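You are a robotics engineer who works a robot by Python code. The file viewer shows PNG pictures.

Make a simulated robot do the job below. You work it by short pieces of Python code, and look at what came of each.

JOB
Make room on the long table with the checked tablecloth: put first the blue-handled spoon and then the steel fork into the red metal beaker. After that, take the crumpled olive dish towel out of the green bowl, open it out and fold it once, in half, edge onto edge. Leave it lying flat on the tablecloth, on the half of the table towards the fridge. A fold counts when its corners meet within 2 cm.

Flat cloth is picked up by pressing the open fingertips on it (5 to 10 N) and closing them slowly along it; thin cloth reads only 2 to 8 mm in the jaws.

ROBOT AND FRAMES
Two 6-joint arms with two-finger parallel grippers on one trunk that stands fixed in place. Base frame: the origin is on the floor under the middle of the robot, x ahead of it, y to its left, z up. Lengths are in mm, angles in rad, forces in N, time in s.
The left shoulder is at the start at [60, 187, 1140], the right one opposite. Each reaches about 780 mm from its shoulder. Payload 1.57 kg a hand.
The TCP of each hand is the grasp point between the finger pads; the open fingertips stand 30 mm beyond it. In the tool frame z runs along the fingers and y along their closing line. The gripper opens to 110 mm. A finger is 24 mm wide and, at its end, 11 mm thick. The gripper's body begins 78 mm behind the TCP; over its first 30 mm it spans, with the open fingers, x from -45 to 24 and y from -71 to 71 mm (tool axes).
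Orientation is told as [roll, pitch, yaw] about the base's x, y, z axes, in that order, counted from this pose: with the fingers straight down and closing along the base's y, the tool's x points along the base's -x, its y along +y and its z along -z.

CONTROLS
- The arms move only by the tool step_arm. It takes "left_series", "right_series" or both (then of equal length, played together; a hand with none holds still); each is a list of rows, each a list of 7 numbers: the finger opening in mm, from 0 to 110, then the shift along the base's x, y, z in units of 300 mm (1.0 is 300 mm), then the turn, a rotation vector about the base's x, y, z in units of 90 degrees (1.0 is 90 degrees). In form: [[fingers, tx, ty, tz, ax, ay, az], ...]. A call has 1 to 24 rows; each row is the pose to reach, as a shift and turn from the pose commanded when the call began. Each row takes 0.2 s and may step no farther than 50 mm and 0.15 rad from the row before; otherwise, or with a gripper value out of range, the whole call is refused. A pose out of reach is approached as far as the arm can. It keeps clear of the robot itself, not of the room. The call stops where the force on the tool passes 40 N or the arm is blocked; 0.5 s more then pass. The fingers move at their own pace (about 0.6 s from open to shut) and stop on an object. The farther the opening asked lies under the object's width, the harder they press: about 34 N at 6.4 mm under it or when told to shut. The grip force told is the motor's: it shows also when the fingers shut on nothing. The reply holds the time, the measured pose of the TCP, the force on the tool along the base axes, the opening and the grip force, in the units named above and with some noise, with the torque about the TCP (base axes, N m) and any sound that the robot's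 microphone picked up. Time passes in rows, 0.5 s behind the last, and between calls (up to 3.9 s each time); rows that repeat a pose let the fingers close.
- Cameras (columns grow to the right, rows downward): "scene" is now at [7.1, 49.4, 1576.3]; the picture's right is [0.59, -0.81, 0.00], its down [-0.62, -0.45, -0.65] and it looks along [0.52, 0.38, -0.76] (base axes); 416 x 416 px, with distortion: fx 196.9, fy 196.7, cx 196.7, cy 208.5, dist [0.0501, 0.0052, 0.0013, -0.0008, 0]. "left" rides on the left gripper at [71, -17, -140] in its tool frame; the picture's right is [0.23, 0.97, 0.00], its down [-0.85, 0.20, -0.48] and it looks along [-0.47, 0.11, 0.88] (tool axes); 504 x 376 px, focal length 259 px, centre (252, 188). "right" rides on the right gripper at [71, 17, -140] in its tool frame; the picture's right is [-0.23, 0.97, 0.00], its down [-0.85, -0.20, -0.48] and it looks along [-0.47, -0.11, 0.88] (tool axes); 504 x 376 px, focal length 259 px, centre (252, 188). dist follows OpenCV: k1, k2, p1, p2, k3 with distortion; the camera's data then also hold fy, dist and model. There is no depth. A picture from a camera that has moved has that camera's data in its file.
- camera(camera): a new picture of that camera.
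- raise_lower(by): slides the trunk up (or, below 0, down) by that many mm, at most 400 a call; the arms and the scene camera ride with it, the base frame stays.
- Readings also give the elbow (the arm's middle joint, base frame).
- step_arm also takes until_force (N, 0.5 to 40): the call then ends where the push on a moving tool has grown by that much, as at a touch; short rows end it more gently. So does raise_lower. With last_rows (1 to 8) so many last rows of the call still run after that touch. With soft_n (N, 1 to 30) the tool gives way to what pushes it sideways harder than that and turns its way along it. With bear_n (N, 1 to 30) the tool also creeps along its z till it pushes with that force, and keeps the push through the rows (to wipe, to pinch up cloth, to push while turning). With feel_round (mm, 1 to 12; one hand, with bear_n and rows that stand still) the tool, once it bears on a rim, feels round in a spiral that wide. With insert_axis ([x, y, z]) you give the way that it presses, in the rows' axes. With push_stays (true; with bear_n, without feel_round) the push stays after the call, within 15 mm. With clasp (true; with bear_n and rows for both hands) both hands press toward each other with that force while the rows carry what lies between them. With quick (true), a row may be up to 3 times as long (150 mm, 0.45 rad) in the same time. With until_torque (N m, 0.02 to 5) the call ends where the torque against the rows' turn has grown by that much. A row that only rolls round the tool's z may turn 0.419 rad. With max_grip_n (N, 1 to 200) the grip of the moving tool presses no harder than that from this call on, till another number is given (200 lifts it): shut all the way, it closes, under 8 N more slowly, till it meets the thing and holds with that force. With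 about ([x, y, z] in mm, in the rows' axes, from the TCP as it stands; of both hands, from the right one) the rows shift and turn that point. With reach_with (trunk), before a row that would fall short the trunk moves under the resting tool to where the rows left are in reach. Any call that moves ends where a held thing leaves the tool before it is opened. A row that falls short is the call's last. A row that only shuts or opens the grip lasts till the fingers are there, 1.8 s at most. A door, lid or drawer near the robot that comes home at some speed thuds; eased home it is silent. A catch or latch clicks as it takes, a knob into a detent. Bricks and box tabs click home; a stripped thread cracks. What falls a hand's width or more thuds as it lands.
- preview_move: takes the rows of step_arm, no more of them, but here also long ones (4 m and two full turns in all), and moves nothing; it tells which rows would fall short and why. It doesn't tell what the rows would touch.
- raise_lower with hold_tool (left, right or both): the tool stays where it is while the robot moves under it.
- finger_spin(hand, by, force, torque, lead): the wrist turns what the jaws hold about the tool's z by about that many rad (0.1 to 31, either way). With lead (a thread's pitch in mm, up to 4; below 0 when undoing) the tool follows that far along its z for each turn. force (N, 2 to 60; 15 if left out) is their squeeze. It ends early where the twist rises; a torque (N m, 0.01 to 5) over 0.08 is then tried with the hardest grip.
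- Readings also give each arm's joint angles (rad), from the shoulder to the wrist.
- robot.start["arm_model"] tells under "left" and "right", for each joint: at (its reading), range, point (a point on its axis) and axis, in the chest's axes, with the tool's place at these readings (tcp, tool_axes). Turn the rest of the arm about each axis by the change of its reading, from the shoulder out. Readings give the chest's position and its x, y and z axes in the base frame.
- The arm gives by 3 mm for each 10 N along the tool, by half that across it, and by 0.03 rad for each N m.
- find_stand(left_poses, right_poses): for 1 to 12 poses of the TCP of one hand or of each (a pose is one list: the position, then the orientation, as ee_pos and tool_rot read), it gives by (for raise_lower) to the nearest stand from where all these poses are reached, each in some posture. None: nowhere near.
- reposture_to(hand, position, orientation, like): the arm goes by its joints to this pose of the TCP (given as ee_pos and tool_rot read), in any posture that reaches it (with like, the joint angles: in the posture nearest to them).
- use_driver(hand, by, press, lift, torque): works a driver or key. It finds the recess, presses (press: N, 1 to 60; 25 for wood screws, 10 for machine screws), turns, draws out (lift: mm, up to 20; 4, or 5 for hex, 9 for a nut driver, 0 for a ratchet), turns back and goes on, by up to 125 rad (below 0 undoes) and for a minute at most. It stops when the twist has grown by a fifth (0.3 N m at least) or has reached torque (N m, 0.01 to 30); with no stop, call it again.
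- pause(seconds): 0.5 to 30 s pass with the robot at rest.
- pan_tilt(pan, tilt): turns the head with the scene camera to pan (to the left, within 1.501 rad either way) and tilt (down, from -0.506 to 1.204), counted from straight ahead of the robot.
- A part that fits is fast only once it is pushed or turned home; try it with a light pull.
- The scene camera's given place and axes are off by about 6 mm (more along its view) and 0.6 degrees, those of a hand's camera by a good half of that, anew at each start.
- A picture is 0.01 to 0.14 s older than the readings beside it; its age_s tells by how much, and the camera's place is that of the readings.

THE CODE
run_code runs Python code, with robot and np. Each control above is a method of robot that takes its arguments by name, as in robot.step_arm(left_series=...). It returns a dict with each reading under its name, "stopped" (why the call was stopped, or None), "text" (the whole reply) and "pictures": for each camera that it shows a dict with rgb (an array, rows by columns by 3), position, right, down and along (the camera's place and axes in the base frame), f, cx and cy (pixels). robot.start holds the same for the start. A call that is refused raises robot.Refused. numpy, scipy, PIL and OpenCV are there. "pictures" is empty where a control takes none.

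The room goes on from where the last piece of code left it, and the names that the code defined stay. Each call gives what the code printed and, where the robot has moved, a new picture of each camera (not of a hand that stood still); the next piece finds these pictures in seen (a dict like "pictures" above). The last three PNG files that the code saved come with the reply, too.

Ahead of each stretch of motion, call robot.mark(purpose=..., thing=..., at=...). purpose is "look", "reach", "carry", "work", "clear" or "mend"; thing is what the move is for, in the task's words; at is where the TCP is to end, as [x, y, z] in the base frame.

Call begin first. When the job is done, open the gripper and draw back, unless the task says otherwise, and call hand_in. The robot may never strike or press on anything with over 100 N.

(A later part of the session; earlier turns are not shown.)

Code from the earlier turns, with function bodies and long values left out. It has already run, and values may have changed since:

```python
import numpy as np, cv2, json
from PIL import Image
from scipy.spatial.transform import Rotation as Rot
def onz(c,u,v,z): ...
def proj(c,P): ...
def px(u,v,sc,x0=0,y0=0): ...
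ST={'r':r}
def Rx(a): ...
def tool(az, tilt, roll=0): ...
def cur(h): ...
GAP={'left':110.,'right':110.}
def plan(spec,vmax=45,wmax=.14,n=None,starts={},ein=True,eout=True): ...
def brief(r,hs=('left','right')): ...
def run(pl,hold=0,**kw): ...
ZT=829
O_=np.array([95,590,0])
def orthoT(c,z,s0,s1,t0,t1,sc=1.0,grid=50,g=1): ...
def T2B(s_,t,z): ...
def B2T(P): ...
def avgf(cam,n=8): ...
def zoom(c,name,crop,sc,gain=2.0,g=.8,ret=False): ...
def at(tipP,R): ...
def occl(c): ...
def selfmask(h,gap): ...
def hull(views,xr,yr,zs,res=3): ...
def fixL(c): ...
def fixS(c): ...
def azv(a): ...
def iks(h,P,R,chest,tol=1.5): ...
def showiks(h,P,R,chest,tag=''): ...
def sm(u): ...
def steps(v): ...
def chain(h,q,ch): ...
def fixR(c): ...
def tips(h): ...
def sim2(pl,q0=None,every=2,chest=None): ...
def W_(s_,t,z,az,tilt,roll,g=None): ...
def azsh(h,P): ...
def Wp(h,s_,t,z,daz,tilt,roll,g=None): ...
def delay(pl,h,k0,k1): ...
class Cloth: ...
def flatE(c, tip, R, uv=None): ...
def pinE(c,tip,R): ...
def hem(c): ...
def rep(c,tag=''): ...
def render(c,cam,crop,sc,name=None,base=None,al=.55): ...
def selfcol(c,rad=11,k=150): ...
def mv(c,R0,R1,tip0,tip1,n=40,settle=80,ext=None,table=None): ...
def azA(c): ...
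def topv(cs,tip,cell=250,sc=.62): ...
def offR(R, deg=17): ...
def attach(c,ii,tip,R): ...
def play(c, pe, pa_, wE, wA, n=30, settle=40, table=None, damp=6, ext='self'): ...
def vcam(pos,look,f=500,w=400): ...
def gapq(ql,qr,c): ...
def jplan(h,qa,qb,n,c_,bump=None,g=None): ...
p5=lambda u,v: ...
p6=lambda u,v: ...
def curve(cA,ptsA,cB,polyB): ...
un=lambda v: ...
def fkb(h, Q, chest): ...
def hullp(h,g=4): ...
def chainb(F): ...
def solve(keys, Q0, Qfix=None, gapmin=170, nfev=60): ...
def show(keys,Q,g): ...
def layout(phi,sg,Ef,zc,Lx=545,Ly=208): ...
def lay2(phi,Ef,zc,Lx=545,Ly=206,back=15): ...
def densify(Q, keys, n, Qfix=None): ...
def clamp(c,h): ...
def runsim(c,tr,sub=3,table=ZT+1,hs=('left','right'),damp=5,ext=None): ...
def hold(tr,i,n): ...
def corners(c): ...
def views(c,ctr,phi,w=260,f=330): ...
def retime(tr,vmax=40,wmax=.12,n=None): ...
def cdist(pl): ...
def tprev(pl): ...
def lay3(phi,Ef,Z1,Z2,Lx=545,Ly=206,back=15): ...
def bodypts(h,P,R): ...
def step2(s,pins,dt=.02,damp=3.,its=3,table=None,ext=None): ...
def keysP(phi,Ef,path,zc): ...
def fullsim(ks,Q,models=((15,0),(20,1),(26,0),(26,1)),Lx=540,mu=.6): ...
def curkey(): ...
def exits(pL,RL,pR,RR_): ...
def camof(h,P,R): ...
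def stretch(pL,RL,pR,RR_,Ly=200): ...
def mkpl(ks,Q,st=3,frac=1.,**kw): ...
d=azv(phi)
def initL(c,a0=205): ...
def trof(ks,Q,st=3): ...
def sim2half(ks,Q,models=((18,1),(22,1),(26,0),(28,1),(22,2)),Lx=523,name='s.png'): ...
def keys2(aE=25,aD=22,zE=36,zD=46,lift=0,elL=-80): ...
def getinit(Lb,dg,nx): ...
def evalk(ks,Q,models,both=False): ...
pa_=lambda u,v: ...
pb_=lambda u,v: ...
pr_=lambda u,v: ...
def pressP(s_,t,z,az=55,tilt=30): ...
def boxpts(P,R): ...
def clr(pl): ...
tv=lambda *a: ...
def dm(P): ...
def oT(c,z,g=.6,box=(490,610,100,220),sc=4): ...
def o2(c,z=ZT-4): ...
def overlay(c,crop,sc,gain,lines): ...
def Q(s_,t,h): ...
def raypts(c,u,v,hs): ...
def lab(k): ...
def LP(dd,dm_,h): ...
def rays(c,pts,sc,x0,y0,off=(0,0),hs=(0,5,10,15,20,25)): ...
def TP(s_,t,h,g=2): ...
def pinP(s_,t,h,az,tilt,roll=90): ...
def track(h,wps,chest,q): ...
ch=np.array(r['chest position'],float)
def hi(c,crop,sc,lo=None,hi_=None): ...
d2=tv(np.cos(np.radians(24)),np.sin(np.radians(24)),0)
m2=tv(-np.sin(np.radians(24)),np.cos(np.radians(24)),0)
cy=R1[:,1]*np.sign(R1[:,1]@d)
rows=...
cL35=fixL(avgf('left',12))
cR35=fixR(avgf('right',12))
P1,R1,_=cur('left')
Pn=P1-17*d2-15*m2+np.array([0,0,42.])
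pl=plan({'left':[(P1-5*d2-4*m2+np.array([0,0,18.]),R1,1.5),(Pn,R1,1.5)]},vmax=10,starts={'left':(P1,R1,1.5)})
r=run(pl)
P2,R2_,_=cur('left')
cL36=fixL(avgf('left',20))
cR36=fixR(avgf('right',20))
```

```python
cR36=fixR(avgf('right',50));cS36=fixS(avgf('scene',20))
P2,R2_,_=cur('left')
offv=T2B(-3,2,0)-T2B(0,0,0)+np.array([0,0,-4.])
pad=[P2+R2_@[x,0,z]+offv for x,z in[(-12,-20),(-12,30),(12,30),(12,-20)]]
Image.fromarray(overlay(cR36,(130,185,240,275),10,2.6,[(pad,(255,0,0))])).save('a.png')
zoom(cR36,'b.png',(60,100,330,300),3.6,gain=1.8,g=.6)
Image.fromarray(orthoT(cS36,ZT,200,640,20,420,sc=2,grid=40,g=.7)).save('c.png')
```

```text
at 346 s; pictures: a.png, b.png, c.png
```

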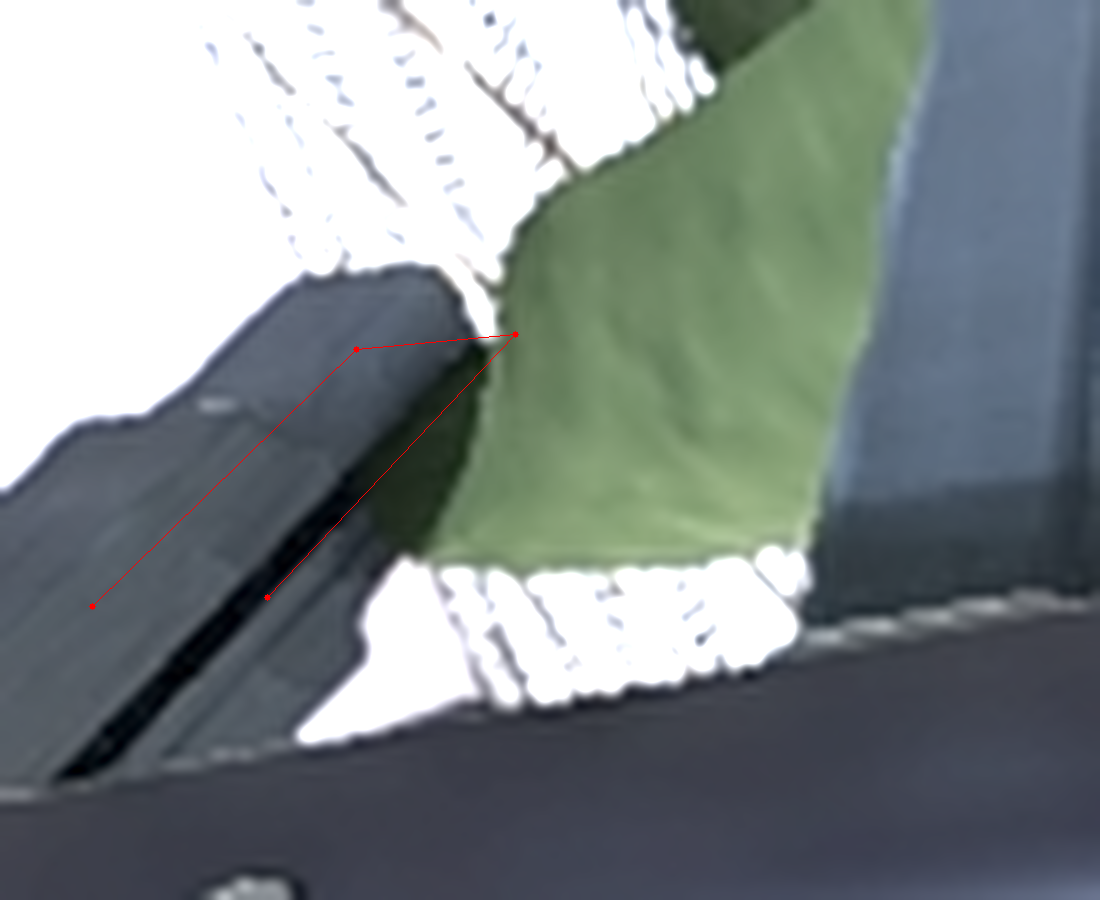

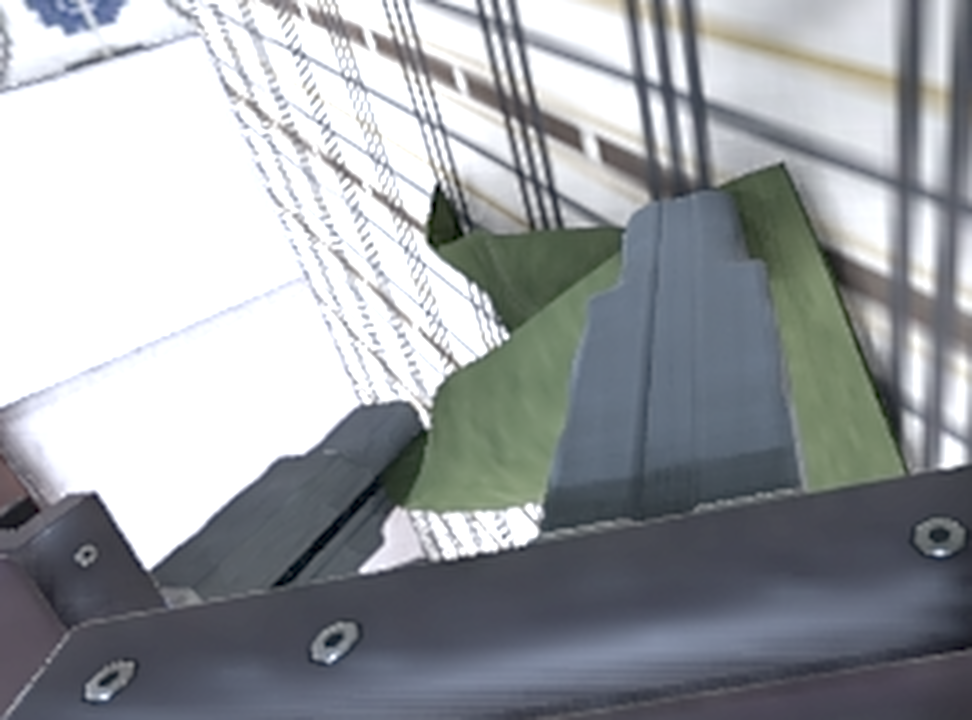

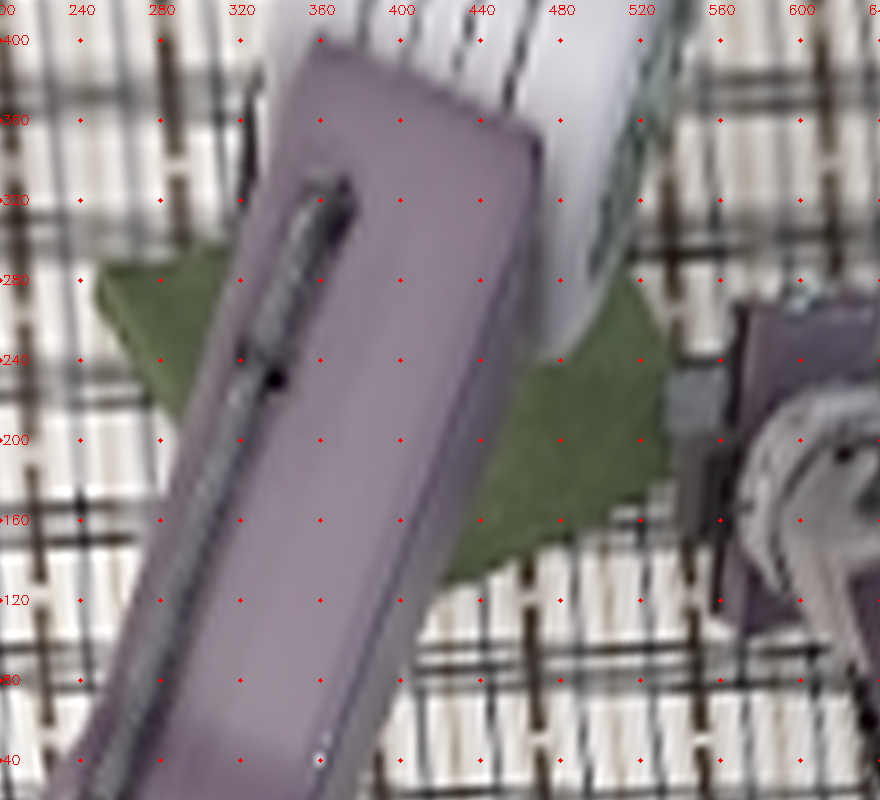

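```python
P1,R1,_=cur('left');q0=np.array(ST['r']['left_joint angles'])
for rl in (90,270): print(rl,tool(18,50,rl)[:,1].round(2),'rot',Rot.from_matrix(tool(18,50,rl)@R1.T).magnitude().round(2))
RL_=[rl for rl in(90,270) if tool(18,50,rl)[2,1]>0][0]
tip1=P1+30*R1[:,2];print(B2T(tip1))
for az,tl,rl in[(20,48,RL_),(28,48,RL_),(20,52,RL_)]:
    Rn=tool(az,tl,rl)
    Rm=Rot.from_rotvec(Rot.from_matrix(Rn@R1.T).as_rotvec()*.5).as_matrix()@R1
    wps=[(at(T2B(431,319,ZT+58),Rm),Rm,1.5),(at(T2B(428,315,ZT+56),Rn),Rn,1.5)]
    pl=plan({'left':wps},vmax=20,wmax=.11,starts={'left':(P1,R1,1.5)})
    print(az,tl,len(pl['left'][0]),tprev(pl),clr(pl),track('left',wps+[(at(T2B(440,338,ZT+20),Rn),Rn,1.5)],ch,q0))
```

```text
Traceback (most recent call last):
  File "code248", line 2, in <module>
    for rl in (90,270): print(rl,tool(18,50,rl)[:,1].round(2),'rot',Rot.from_matrix(tool(18,50,rl)@R1.T).magnitude().round(2))
                                                                    ^^^^^^^^^^^^^^^^^^^^^^^^^^^^^^^^^^^^^^^^^^^^^^^^^^^^^^
AttributeError: 'float' object has no attribute 'round'
at 346 s; pictures: none, as the robot has not moved
```

```python
for rl in (90,270): print(rl,tool(18,50,rl)[:,1].round(2),'rot',round(Rot.from_matrix(tool(18,50,rl)@R1.T).magnitude(),2))
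RL_=[rl for rl in(90,270) if tool(18,50,rl)[2,1]>0][0]
tip1=P1+30*R1[:,2];print(B2T(tip1),R1[:,1].round(2))
for az,tl,rl in[(20,48,RL_),(28,48,RL_),(20,52,RL_)]:
    Rn=tool(az,tl,rl)
    Rm=Rot.from_rotvec(Rot.from_matrix(Rn@R1.T).as_rotvec()*.5).as_matrix()@R1
    wps=[(at(T2B(431,319,ZT+58),Rm),Rm,1.5),(at(T2B(428,315,ZT+56),Rn),Rn,1.5)]
    pl=plan({'left':wps},vmax=20,wmax=.11,starts={'left':(P1,R1,1.5)})
    print(az,tl,len(pl['left'][0]),tprev(pl),clr(pl),track('left',wps+[(at(T2B(440,338,ZT+20),Rn),Rn,1.5)],ch,q0))
```

```text
90 [-0.61 -0.2  -0.77] rot 2.13
270 [0.61 0.2  0.77] rot 1.17
[434.40713146 328.04978752 883.49271168] [ 0.85 -0.52 -0.01]
20 48 14 left hand would fall short: row 10, 11, 12, 13 (row 10: the arm can't take that pose from this posture; short by 2.0 mm and 0.087 rad; another posture of the arm reaches the last pose; with reach_with the robot looks for a place from which the rows are in reach) [56, 58, 61, 65, 68, 72, 75, 78, 80, 83, 84, 85, 86, 86] (array([ 0.51,  1.05,  1.46, -0.55, -0.23, -1.14]), 0)
28 48 15 every row is in reach [56, 57, 59, 62, 65, 66, 68, 69, 70, 70, 70, 70, 70, 69, 68] (array([ 0.43,  1.04,  1.46, -2.86,  0.2 ,  1.33]), 3)
20 52 14 left hand would fall short: row 9, 10, 11, 12, 13 (row 9: the arm can't take that pose from this posture; short by 3.0 mm and 0.105 rad; another posture of the arm reaches the last pose; with reach_with the robot looks for a place from which the rows are in reach) [56, 57, 60, 64, 67, 70, 73, 77, 79, 81, 83, 85, 86, 86] (array([ 0.51,  1.06,  1.52, -0.38, -0.36, -1.32]), 0)
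at 346 s; pictures: scene
```

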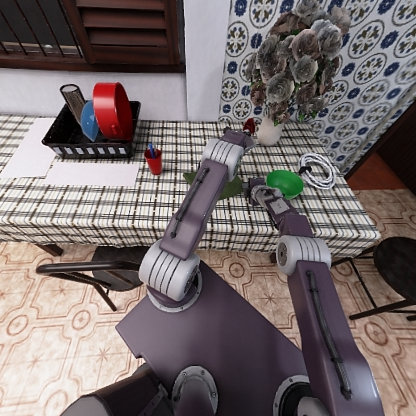

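```python
for az,tl,rl in[(36,46,258),(34,42,258),(30,38,260),(24,34,265),(40,50,250)]:
    Rn=tool(az,tl,rl)
    Rm=Rot.from_rotvec(Rot.from_matrix(Rn@R1.T).as_rotvec()*.5).as_matrix()@R1
    wps=[(at(T2B(431,321,ZT+58),Rm),Rm,1.5),(at(T2B(428,316,ZT+56),Rn),Rn,1.5)]
    pl=plan({'left':wps+[(at(T2B(440,338,ZT+20),Rn),Rn,1.5)]},vmax=20,wmax=.12,starts={'left':(P1,R1,1.5)})
    print(az,tl,rl,'flap normal',Rn[:,1].round(2),len(pl['left'][0]),tprev(pl)[:60],min(clr(pl)),track('left',wps,ch,q0),track('left',wps+[(at(T2B(440,338,ZT+20),Rn),Rn,1.5)],ch,q0))
```

```text
36 46 258 flap normal [0.67 0.23 0.7 ] 22 every row is in reach 52 (array([ 0.4 ,  0.9 ,  1.59, -2.23,  0.21,  0.62]), 0) (array([ 0.39,  1.05,  1.41, -2.12,  0.2 ,  0.52]), 0)
34 42 258 flap normal [0.72 0.23 0.65] 21 every row is in reach 56 (array([ 0.42,  0.9 ,  1.52, -1.53,  0.12, -0.12]), 0) (array([ 0.41,  1.05,  1.34, -1.35,  0.13, -0.29]), 0)
30 38 260 flap normal [0.76 0.24 0.61] 21 every row is in reach 56 (array([ 0.45,  0.9 ,  1.44, -0.31,  0.15, -1.38]), 0) (array([ 0.44,  1.06,  1.25, -0.31,  0.17, -1.37]), 0)
24 34 265 flap normal [0.79 0.26 0.56] 21 every row is in reach 56 (array([ 0.49,  0.93,  1.33,  0.13,  0.3 , -1.84]), 0) (array([ 0.47,  1.09,  1.13,  0.09,  0.32, -1.79]), 0)
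40 50 250 flap normal [0.68 0.13 0.72] 21 every row is in reach 44 (array([ 0.35,  0.91,  1.63, -2.3 ,  0.35,  0.64]), 0) (array([ 0.35,  1.07,  1.45, -2.23,  0.34,  0.58]), 0)
at 346 s; pictures: scene
```

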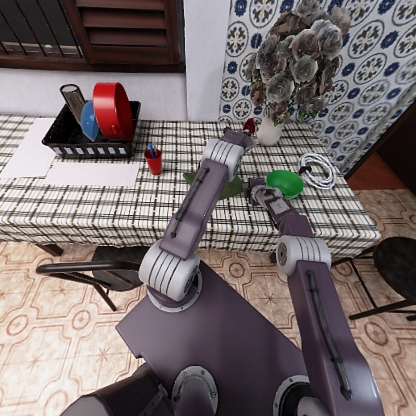

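```python
cR=avgf('right',8);cL=avgf('left',8);cS=avgf('scene',8)
zoom(cR,'r.png',(120,90,280,230),6,gain=2.4)
zoom(cL,'l.png',(0,0,504,376),2,gain=1.8)
zoom(cS,'s.png',(100,80,330,300),4,gain=1.5)
print(cur('left'),B2T(tips('left')))
```

```text
(array([616.5, 453.5, 907.5]), array([[ 0.42456852,  0.85143385,  0.3078993 ],
       [ 0.67839705, -0.52437409,  0.51459621],
       [ 0.59959904, -0.00960338, -0.80024294]]), 2.3) [434.40713146 328.04978752 883.49271168]
at 346 s; pictures: r.png, l.png, s.png
```

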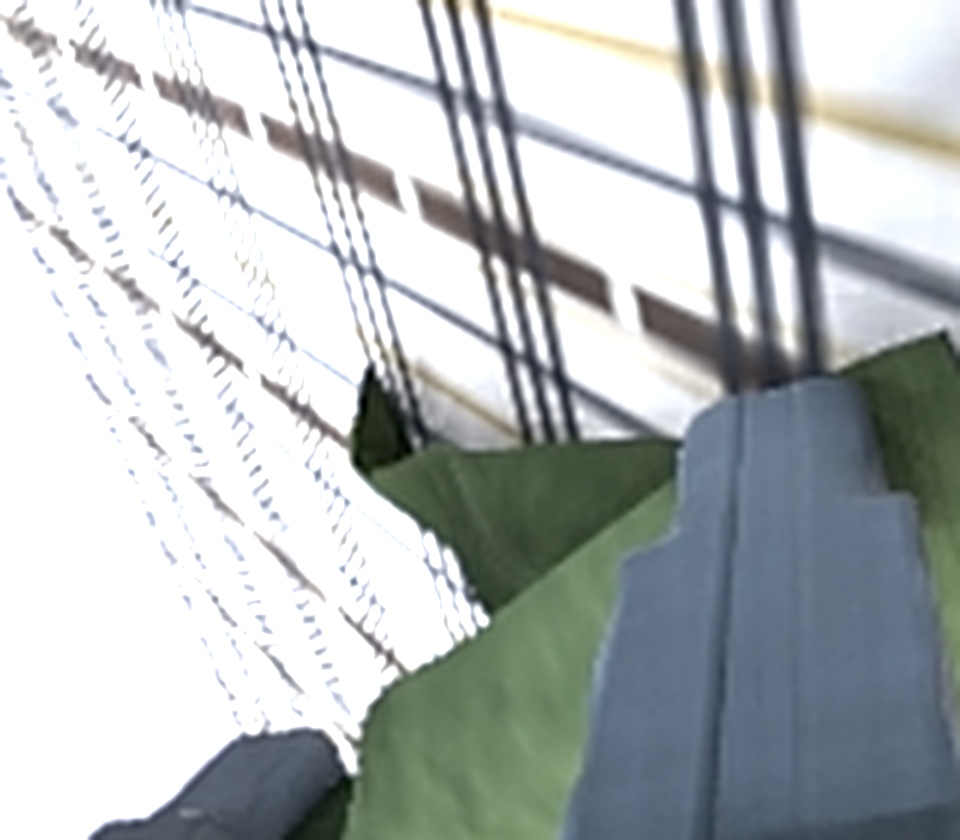

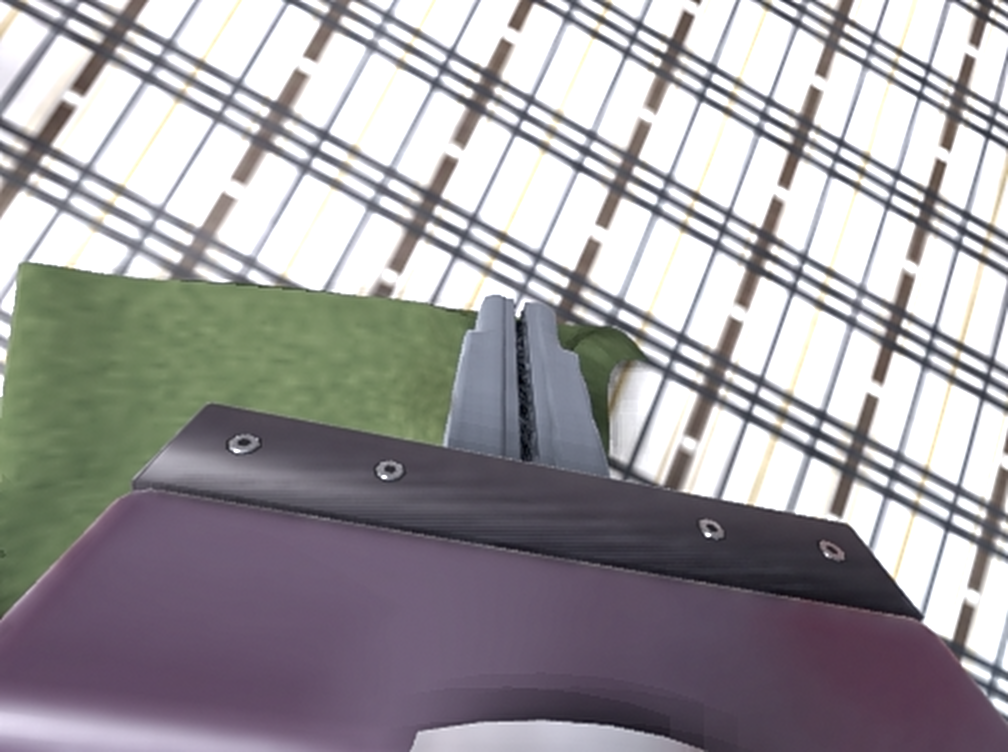

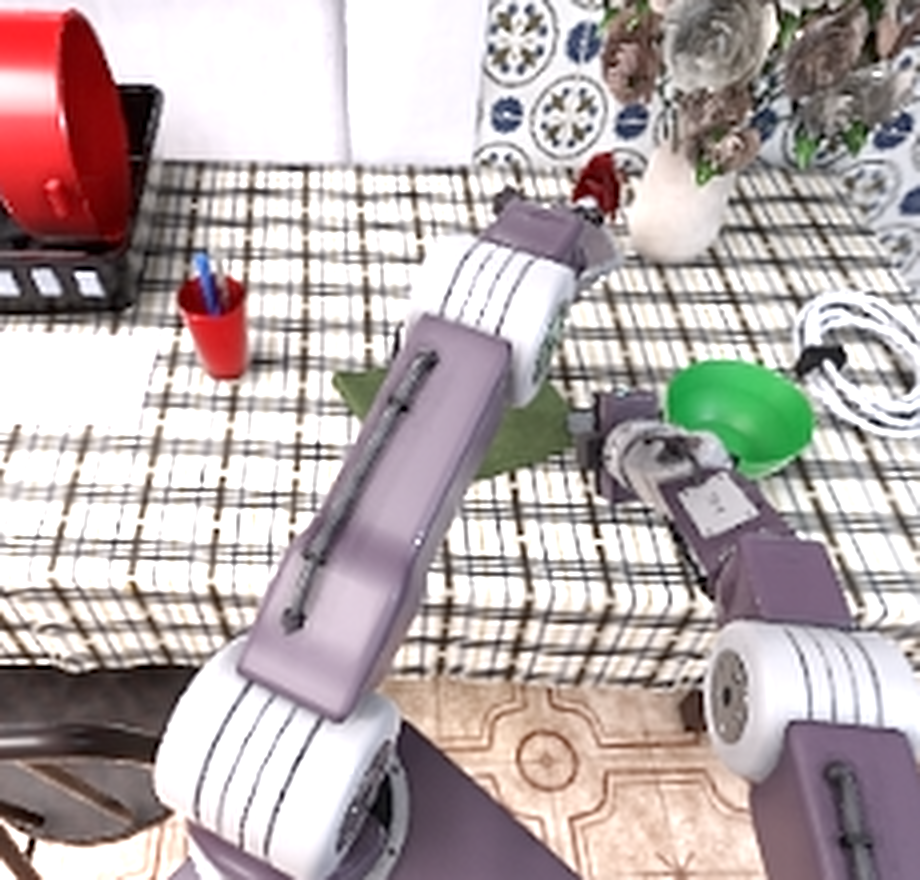

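```python
zoom(cR,'r.png',(0,100,300,376),4,gain=2.2)
zoom(cR,'r2.png',(90,180,220,300),8,gain=2.6)
print(d2,m2)
```

```text
[ 0.89947681 -0.43692388  0.        ] [0.43692388 0.89947681 0.        ]
at 346 s; pictures: r.png, r2.png
```

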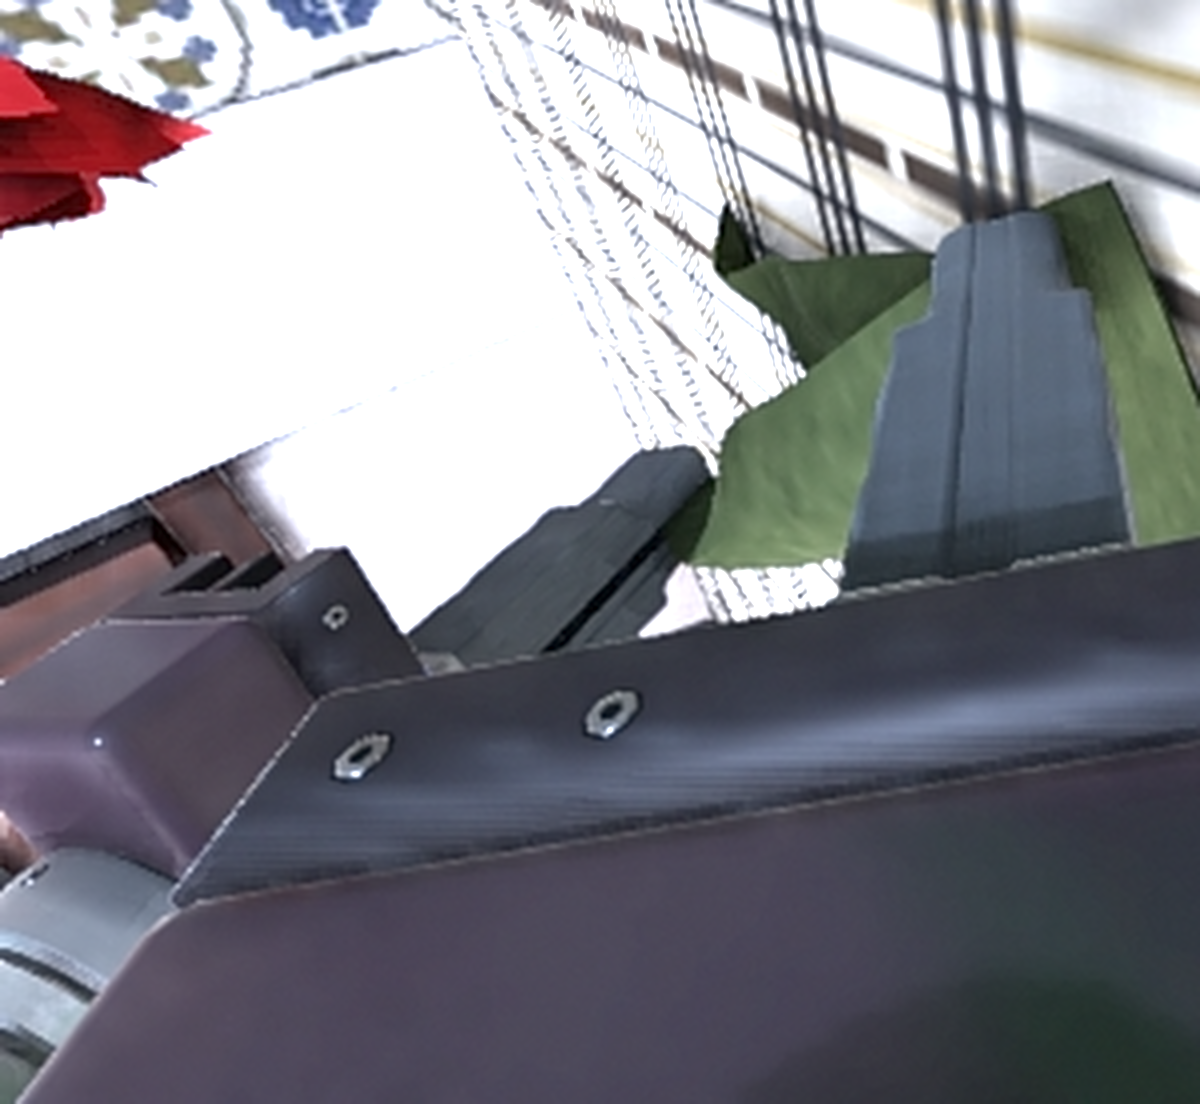

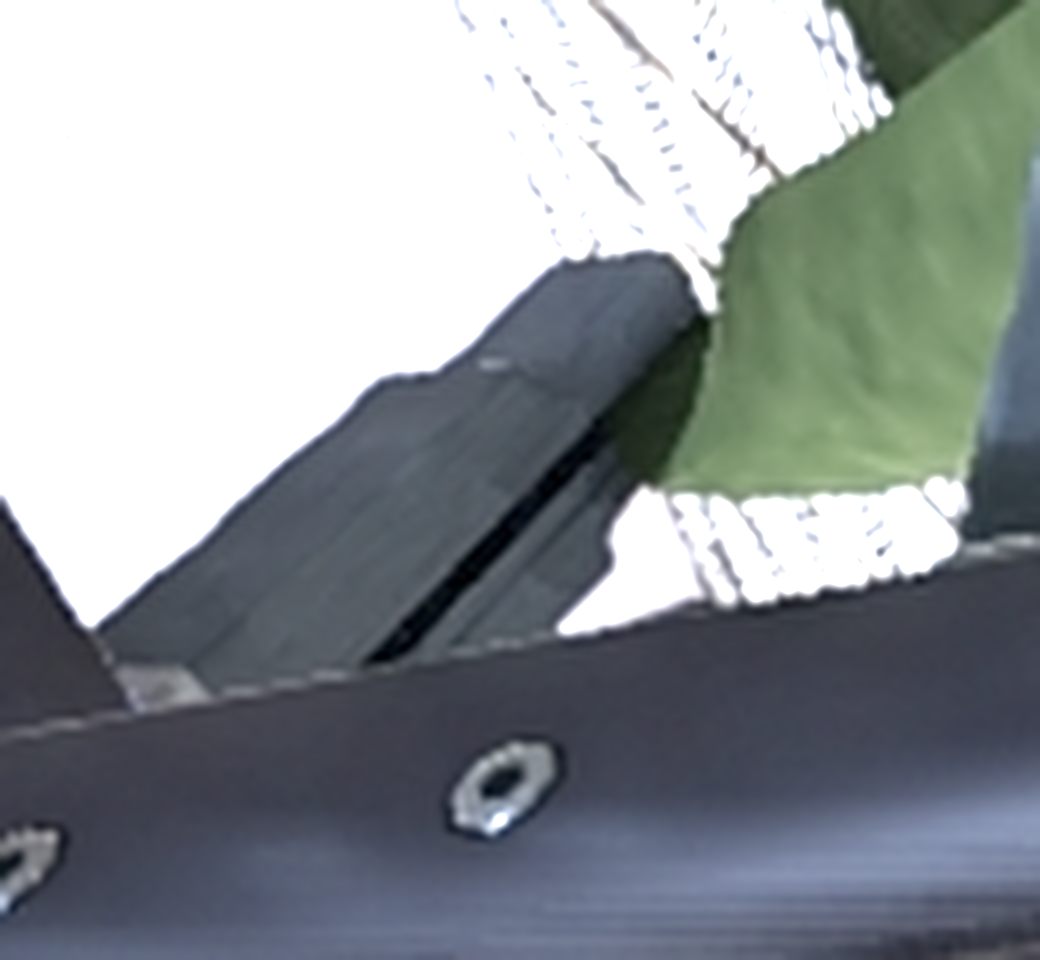

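```python
P1,R1,_=cur('left')
Ra=tool(50,44,215);Rb=tool(38,48,255)
wps=[(at(T2B(431,321,ZT+58),Ra),Ra,1.5),(at(T2B(428,316,ZT+56),Rb),Rb,1.5)]
pl=plan({'left':wps},vmax=20,wmax=.12,starts={'left':(P1,R1,1.5)})
print(len(pl['left'][0]));print(tprev(pl));sim2(pl,every=3)
print(Rb.round(2), B2T(O_+Rb[:,2])[:3],B2T(O_+Rb[:,0]),B2T(O_+Rb[:,1]))
```

```text
13
every row is in reach
0 L [434. 328. 883.] [ 0.29  1.08  1.04 -0.73  0.65 -1.9 ] 0 | R [545. 210. 844.] [-0.66  1.45  0.63 -2.18 -0.26  0.46] 0 | sep 167 gap 177
3 L [433. 324. 885.] [ 0.3   1.01  1.21 -0.9   0.51 -1.51] 0 | R [545. 210. 844.] [-0.66  1.45  0.63 -2.18 -0.26  0.46] 0 | sep 165 gap 174
6 L [431. 321. 887.] [ 0.3   0.95  1.41 -1.34  0.39 -0.76] 0 | R [545. 210. 844.] [-0.66  1.45  0.63 -2.18 -0.26  0.46] 0 | sep 165 gap 169
9 L [429. 317. 886.] [ 0.35  0.91  1.53 -1.8   0.28 -0.01] 0 | R [545. 210. 844.] [-0.66  1.45  0.63 -2.18 -0.26  0.46] 0 | sep 164 gap 173
12 L [428. 316. 885.] [ 0.38  0.9   1.61 -2.28  0.28  0.67] 0 | R [545. 210. 844.] [-0.66  1.45  0.63 -2.18 -0.26  0.46] 0 | sep 163 gap 175
[[-0.46  0.67  0.59]
 [ 0.87  0.19  0.46]
 [ 0.19  0.72 -0.67]] [ 0.02712322  0.74263519 -0.66913061] [-0.95894257  0.20831924  0.19234003] [0.28223126 0.63644094 0.71782278]
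at 346 s; pictures: scene
```

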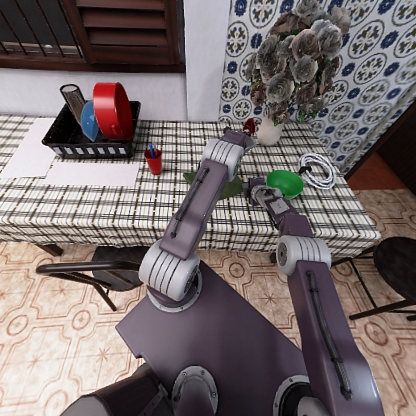

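```python
Ra=tool(50,45,215);Rb=tool(40,50,250)
wps=[(at(T2B(431,321,ZT+58),Ra),Ra,1.5),(at(T2B(428,316,ZT+56),Rb),Rb,1.5)]
pl=plan({'left':wps},vmax=20,wmax=.12,starts={'left':(P1,R1,1.5)})
robot.mark(purpose='mend',thing='tucked far corner of the dish towel',at=wps[-1][0].tolist())
r=run(pl,hold=1)
cR=avgf('right',6);cL=avgf('left',6)
zoom(cR,'r.png',(60,120,280,300),5,gain=2.4)
zoom(cL,'l.png',(0,0,504,376),2,gain=1.8)
print(B2T(tips('left')))
```

```text
t 348.1 stopped: None
  left [597.2, 451.1, 904.9] [0.842, 0.265, -1.102] F [0.3, 0.1, -0.2] gap 2.3 grip 33.9 q [0.351, 0.908, 0.0, 1.625, -2.283, 0.353, 0.623]
   left joints allow a turn about the tool's z of: [3.665, -2.443] | chest position: [1.6, 1.9, 1098.8]
[429.70384454 317.71384884 885.61825656]
at 348 s; pictures: scene, left, r.png, l.png
```

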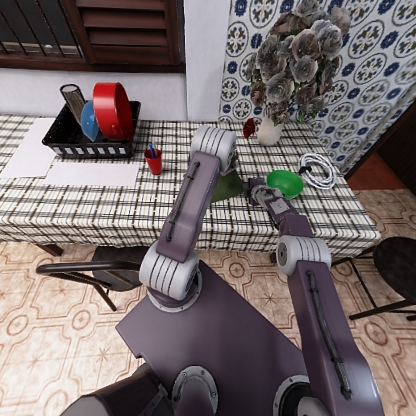

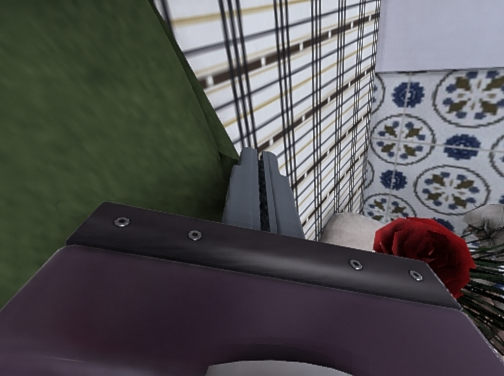

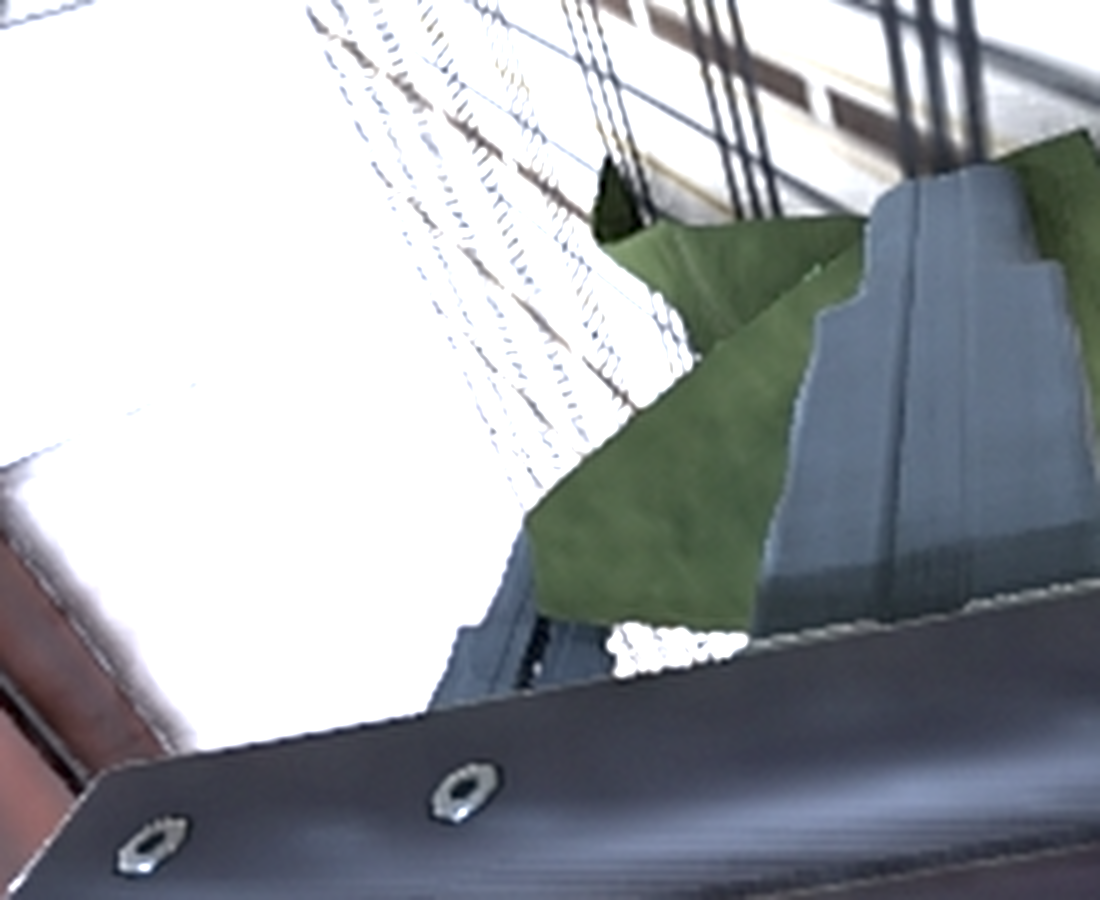

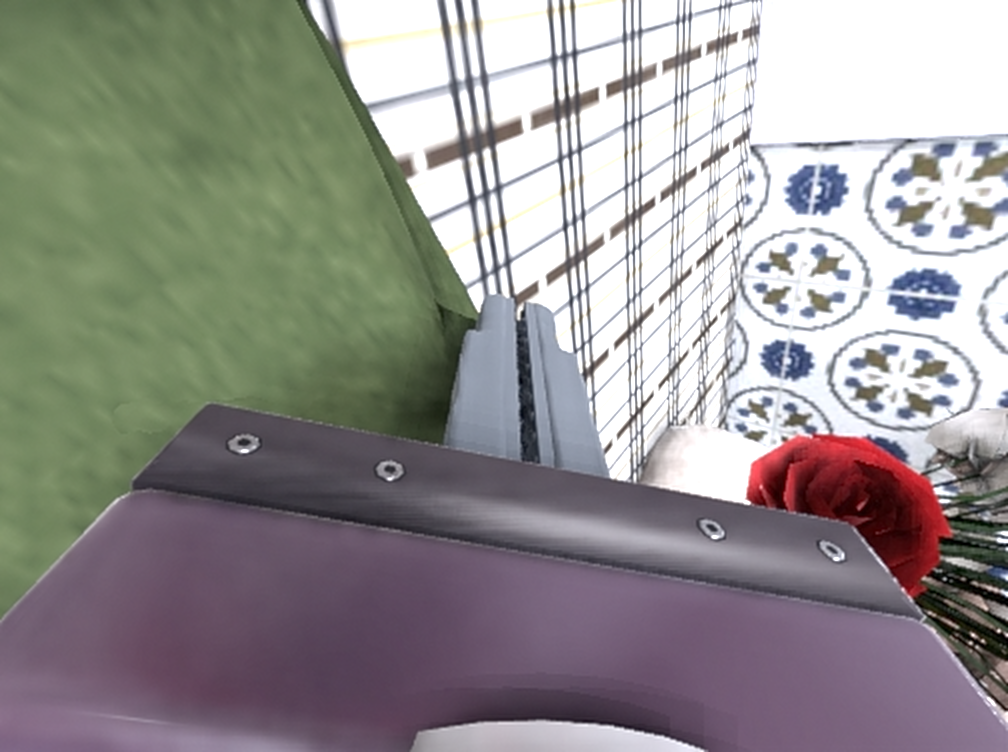

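```python
cRf=fixR(cR);cLf=fixL(cL)
Ept=T2B(565,197,ZT+2)
for nm,(u,v) in dict(tip=(527,520),k=(540,610),mid=(700,360),ridge=(750,630),Ctip=(607,158),Ccrest=(597,235)).items():
    uu,vv=px(u,v,5,60,120)
    print(nm)
    for h in (0,10,20,30,40,50,60,70):
        p=onz(cRf,uu,vv,ZT+h);q=B2T(p)
        uvL=(proj(cLf,p[None])[0]+.5)*2-.5
        print('  h',h,(q[:2]+[3,-2]).round(),'dE %.0f'%np.linalg.norm(p-Ept),'L2',uvL.round())
P,R,_=cur('left')
lines=[([P+R@[x,y,z] for x,z in((-12,-20),(-12,30),(12,30),(12,-20))],col) for y,col in((-11,(255,0,0)),(0,(255,255,0)),(11,(0,0,255)))]
Image.fromarray(overlay(cRf,(120,180,240,280),9,2.6,lines)).save('r.png')
Image.fromarray(overlay(cLf,(150,60,330,240),5,2.2,lines)).save('l.png')
```

```text
tip
  h 0 [108. 701.] dE 684 L2 [ 786. -430.]
  h 10 [161. 640.] dE 603 L2 [ 760. -350.]
  h 20 [214. 579.] dE 523 L2 [ 730. -258.]
  h 30 [267. 518.] dE 442 L2 [ 695. -152.]
  h 40 [321. 457.] dE 363 L2 [655. -28.]
  h 50 [374. 397.] dE 284 L2 [607. 118.]
  h 60 [427. 336.] dE 207 L2 [549. 294.]
  h 70 [480. 275.] dE 136 L2 [479. 509.]
k
  h 0 [-62. 800.] dE 873 L2 [ 879. -819.]
  h 10 [  8. 729.] dE 774 L2 [ 848. -718.]
  h 20 [ 78. 659.] dE 675 L2 [ 812. -603.]
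  h 30 [148. 588.] dE 576 L2 [ 770. -472.]
  h 40 [218. 517.] dE 477 L2 [ 723. -319.]
  h 50 [288. 447.] dE 379 L2 [ 667. -140.]
  h 60 [358. 376.] dE 283 L2 [600.  73.]
  h 70 [428. 305.] dE 191 L2 [519. 331.]
mid
  h 0 [435. 351.] dE 205 L2 [467. 282.]
  h 10 [456. 324.] dE 171 L2 [449. 349.]
  h 20 [477. 298.] dE 139 L2 [429. 424.]
  h 30 [498. 271.] dE 107 L2 [407. 508.]
  h 40 [519. 245.] dE 80 L2 [382. 604.]
  h 50 [540. 218.] dE 60 L2 [353. 714.]
  h 60 [561. 192.] dE 58 L2 [319. 840.]
  h 70 [582. 166.] dE 75 L2 [280. 988.]
ridge
  h 0 [301. 373.] dE 321 L2 [451. -81.]
  h 10 [335. 344.] dE 277 L2 [430.  23.]
  h 20 [369. 316.] dE 233 L2 [407. 138.]
  h 30 [404. 287.] dE 190 L2 [382. 263.]
  h 40 [438. 258.] dE 150 L2 [354. 400.]
  h 50 [472. 230.] dE 113 L2 [324. 552.]
  h 60 [506. 201.] dE 85 L2 [290. 720.]
  h 70 [541. 172.] dE 77 L2 [252. 908.]
Ctip
  h 0 [487. 377.] dE 199 L2 [515. 359.]
  h 10 [503. 348.] dE 166 L2 [498. 413.]
  h 20 [519. 319.] dE 135 L2 [479. 475.]
  h 30 [535. 290.] dE 104 L2 [456. 546.]
  h 40 [551. 261.] dE 78 L2 [430. 627.]
  h 50 [567. 232.] dE 61 L2 [400. 723.]
  h 60 [583. 203.] dE 60 L2 [364. 837.]
  h 70 [598. 174.] dE 78 L2 [321. 973.]
Ccrest
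  h 0 [451. 404.] dE 240 L2 [539. 279.]
  h 10 [470. 373.] dE 203 L2 [521. 337.]
  h 20 [490. 341.] dE 167 L2 [500. 402.]
  h 30 [509. 309.] dE 132 L2 [477. 477.]
  h 40 [529. 277.] dE 99 L2 [449. 564.]
  h 50 [548. 246.] dE 73 L2 [417. 666.]
  h 60 [568. 214.] dE 61 L2 [379. 786.]
  h 70 [587. 182.] dE 72 L2 [333. 931.]
at 348 s; pictures: r.png, l.png
```

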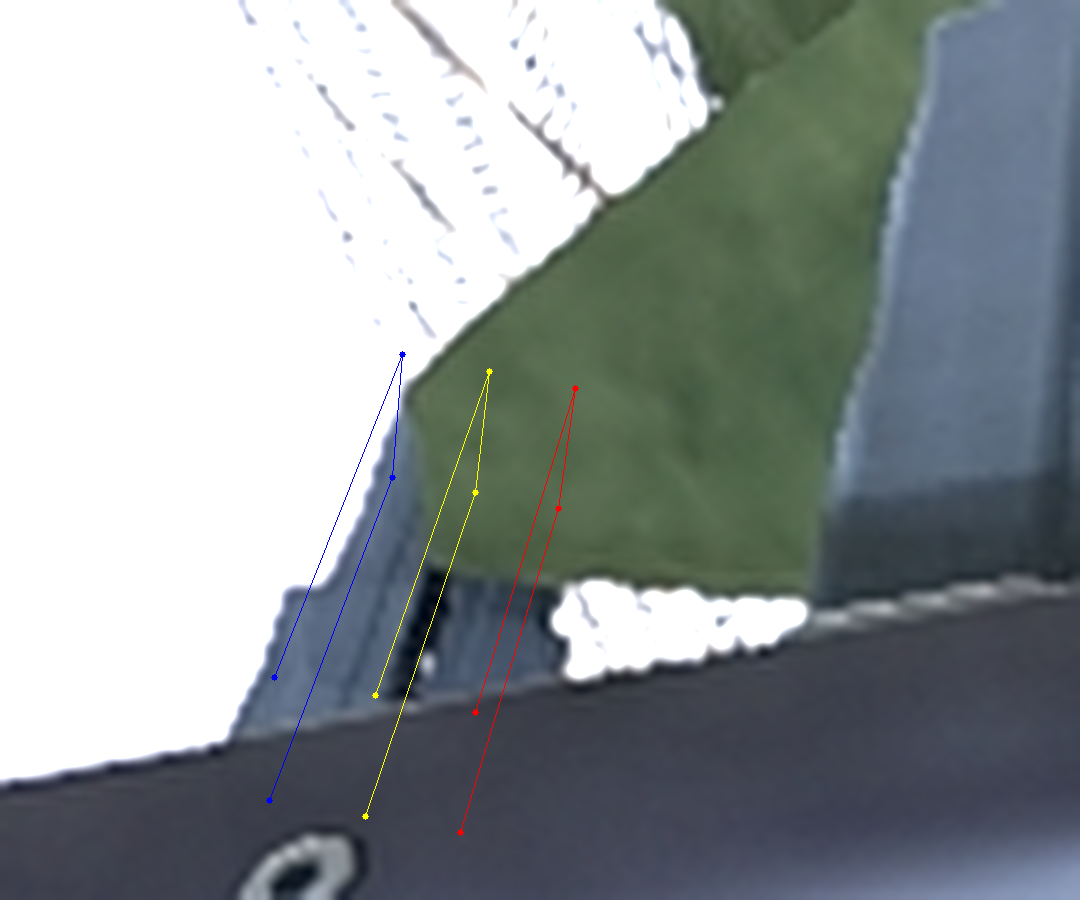

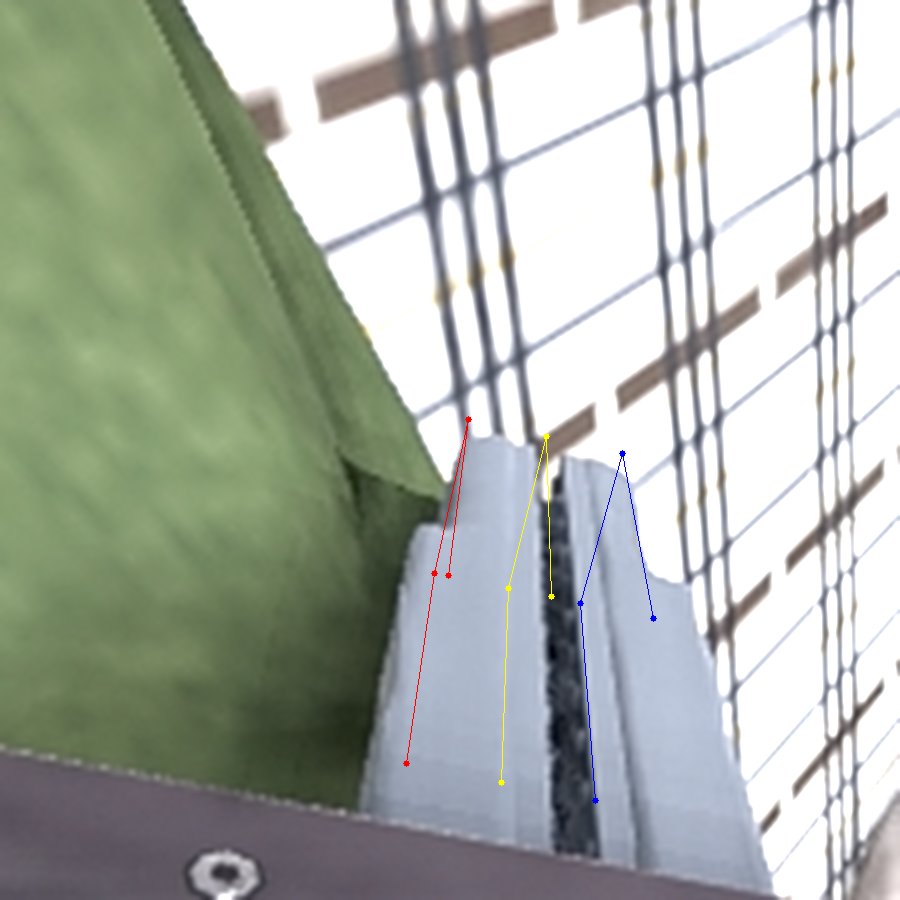

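```python
cR=avgf('right',24);cL=avgf('left',16);cS=avgf('scene',12)
def enh(c,crop,sc,lo,hi_,chn=1):
    a=c['f32'][crop[1]:crop[3],crop[0]:crop[2]]
    a=cv2.resize(a,None,fx=sc,fy=sc,interpolation=cv2.INTER_LANCZOS4)
    return (255*np.clip((a-lo)/(hi_-lo),0,1)).astype(np.uint8)
print(cR['f32'][225,180],cR['f32'][210,195])
Image.fromarray(enh(cR,(145,145,245,255),9,12,55)).save('r.png')
Image.fromarray(enh(cL,(170,90,290,230),7,10,90)).save('l.png')
zoom(cS,'s.png',(190,140,270,210),12,gain=1.6)
g=proj(fixR(cR),np.array([T2B(445,315,ZT+63),T2B(445,315,ZT+33),T2B(445,315,ZT)]));print((g-[145,145]+.5)*9)
print(B2T(cR['position']),B2T(cL['position']))
```

```text
[24.583334 31.958334 21.5     ] [24.375    31.458334 21.375   ]
[[187.13727079 702.90044385]
 [399.55463556 588.12191753]
 [612.71064891 472.94426661]]
[645.72  83.84 930.6 ] [ 358.2948  192.0829 1002.6   ]
at 348 s; pictures: r.png, l.png, s.png
```

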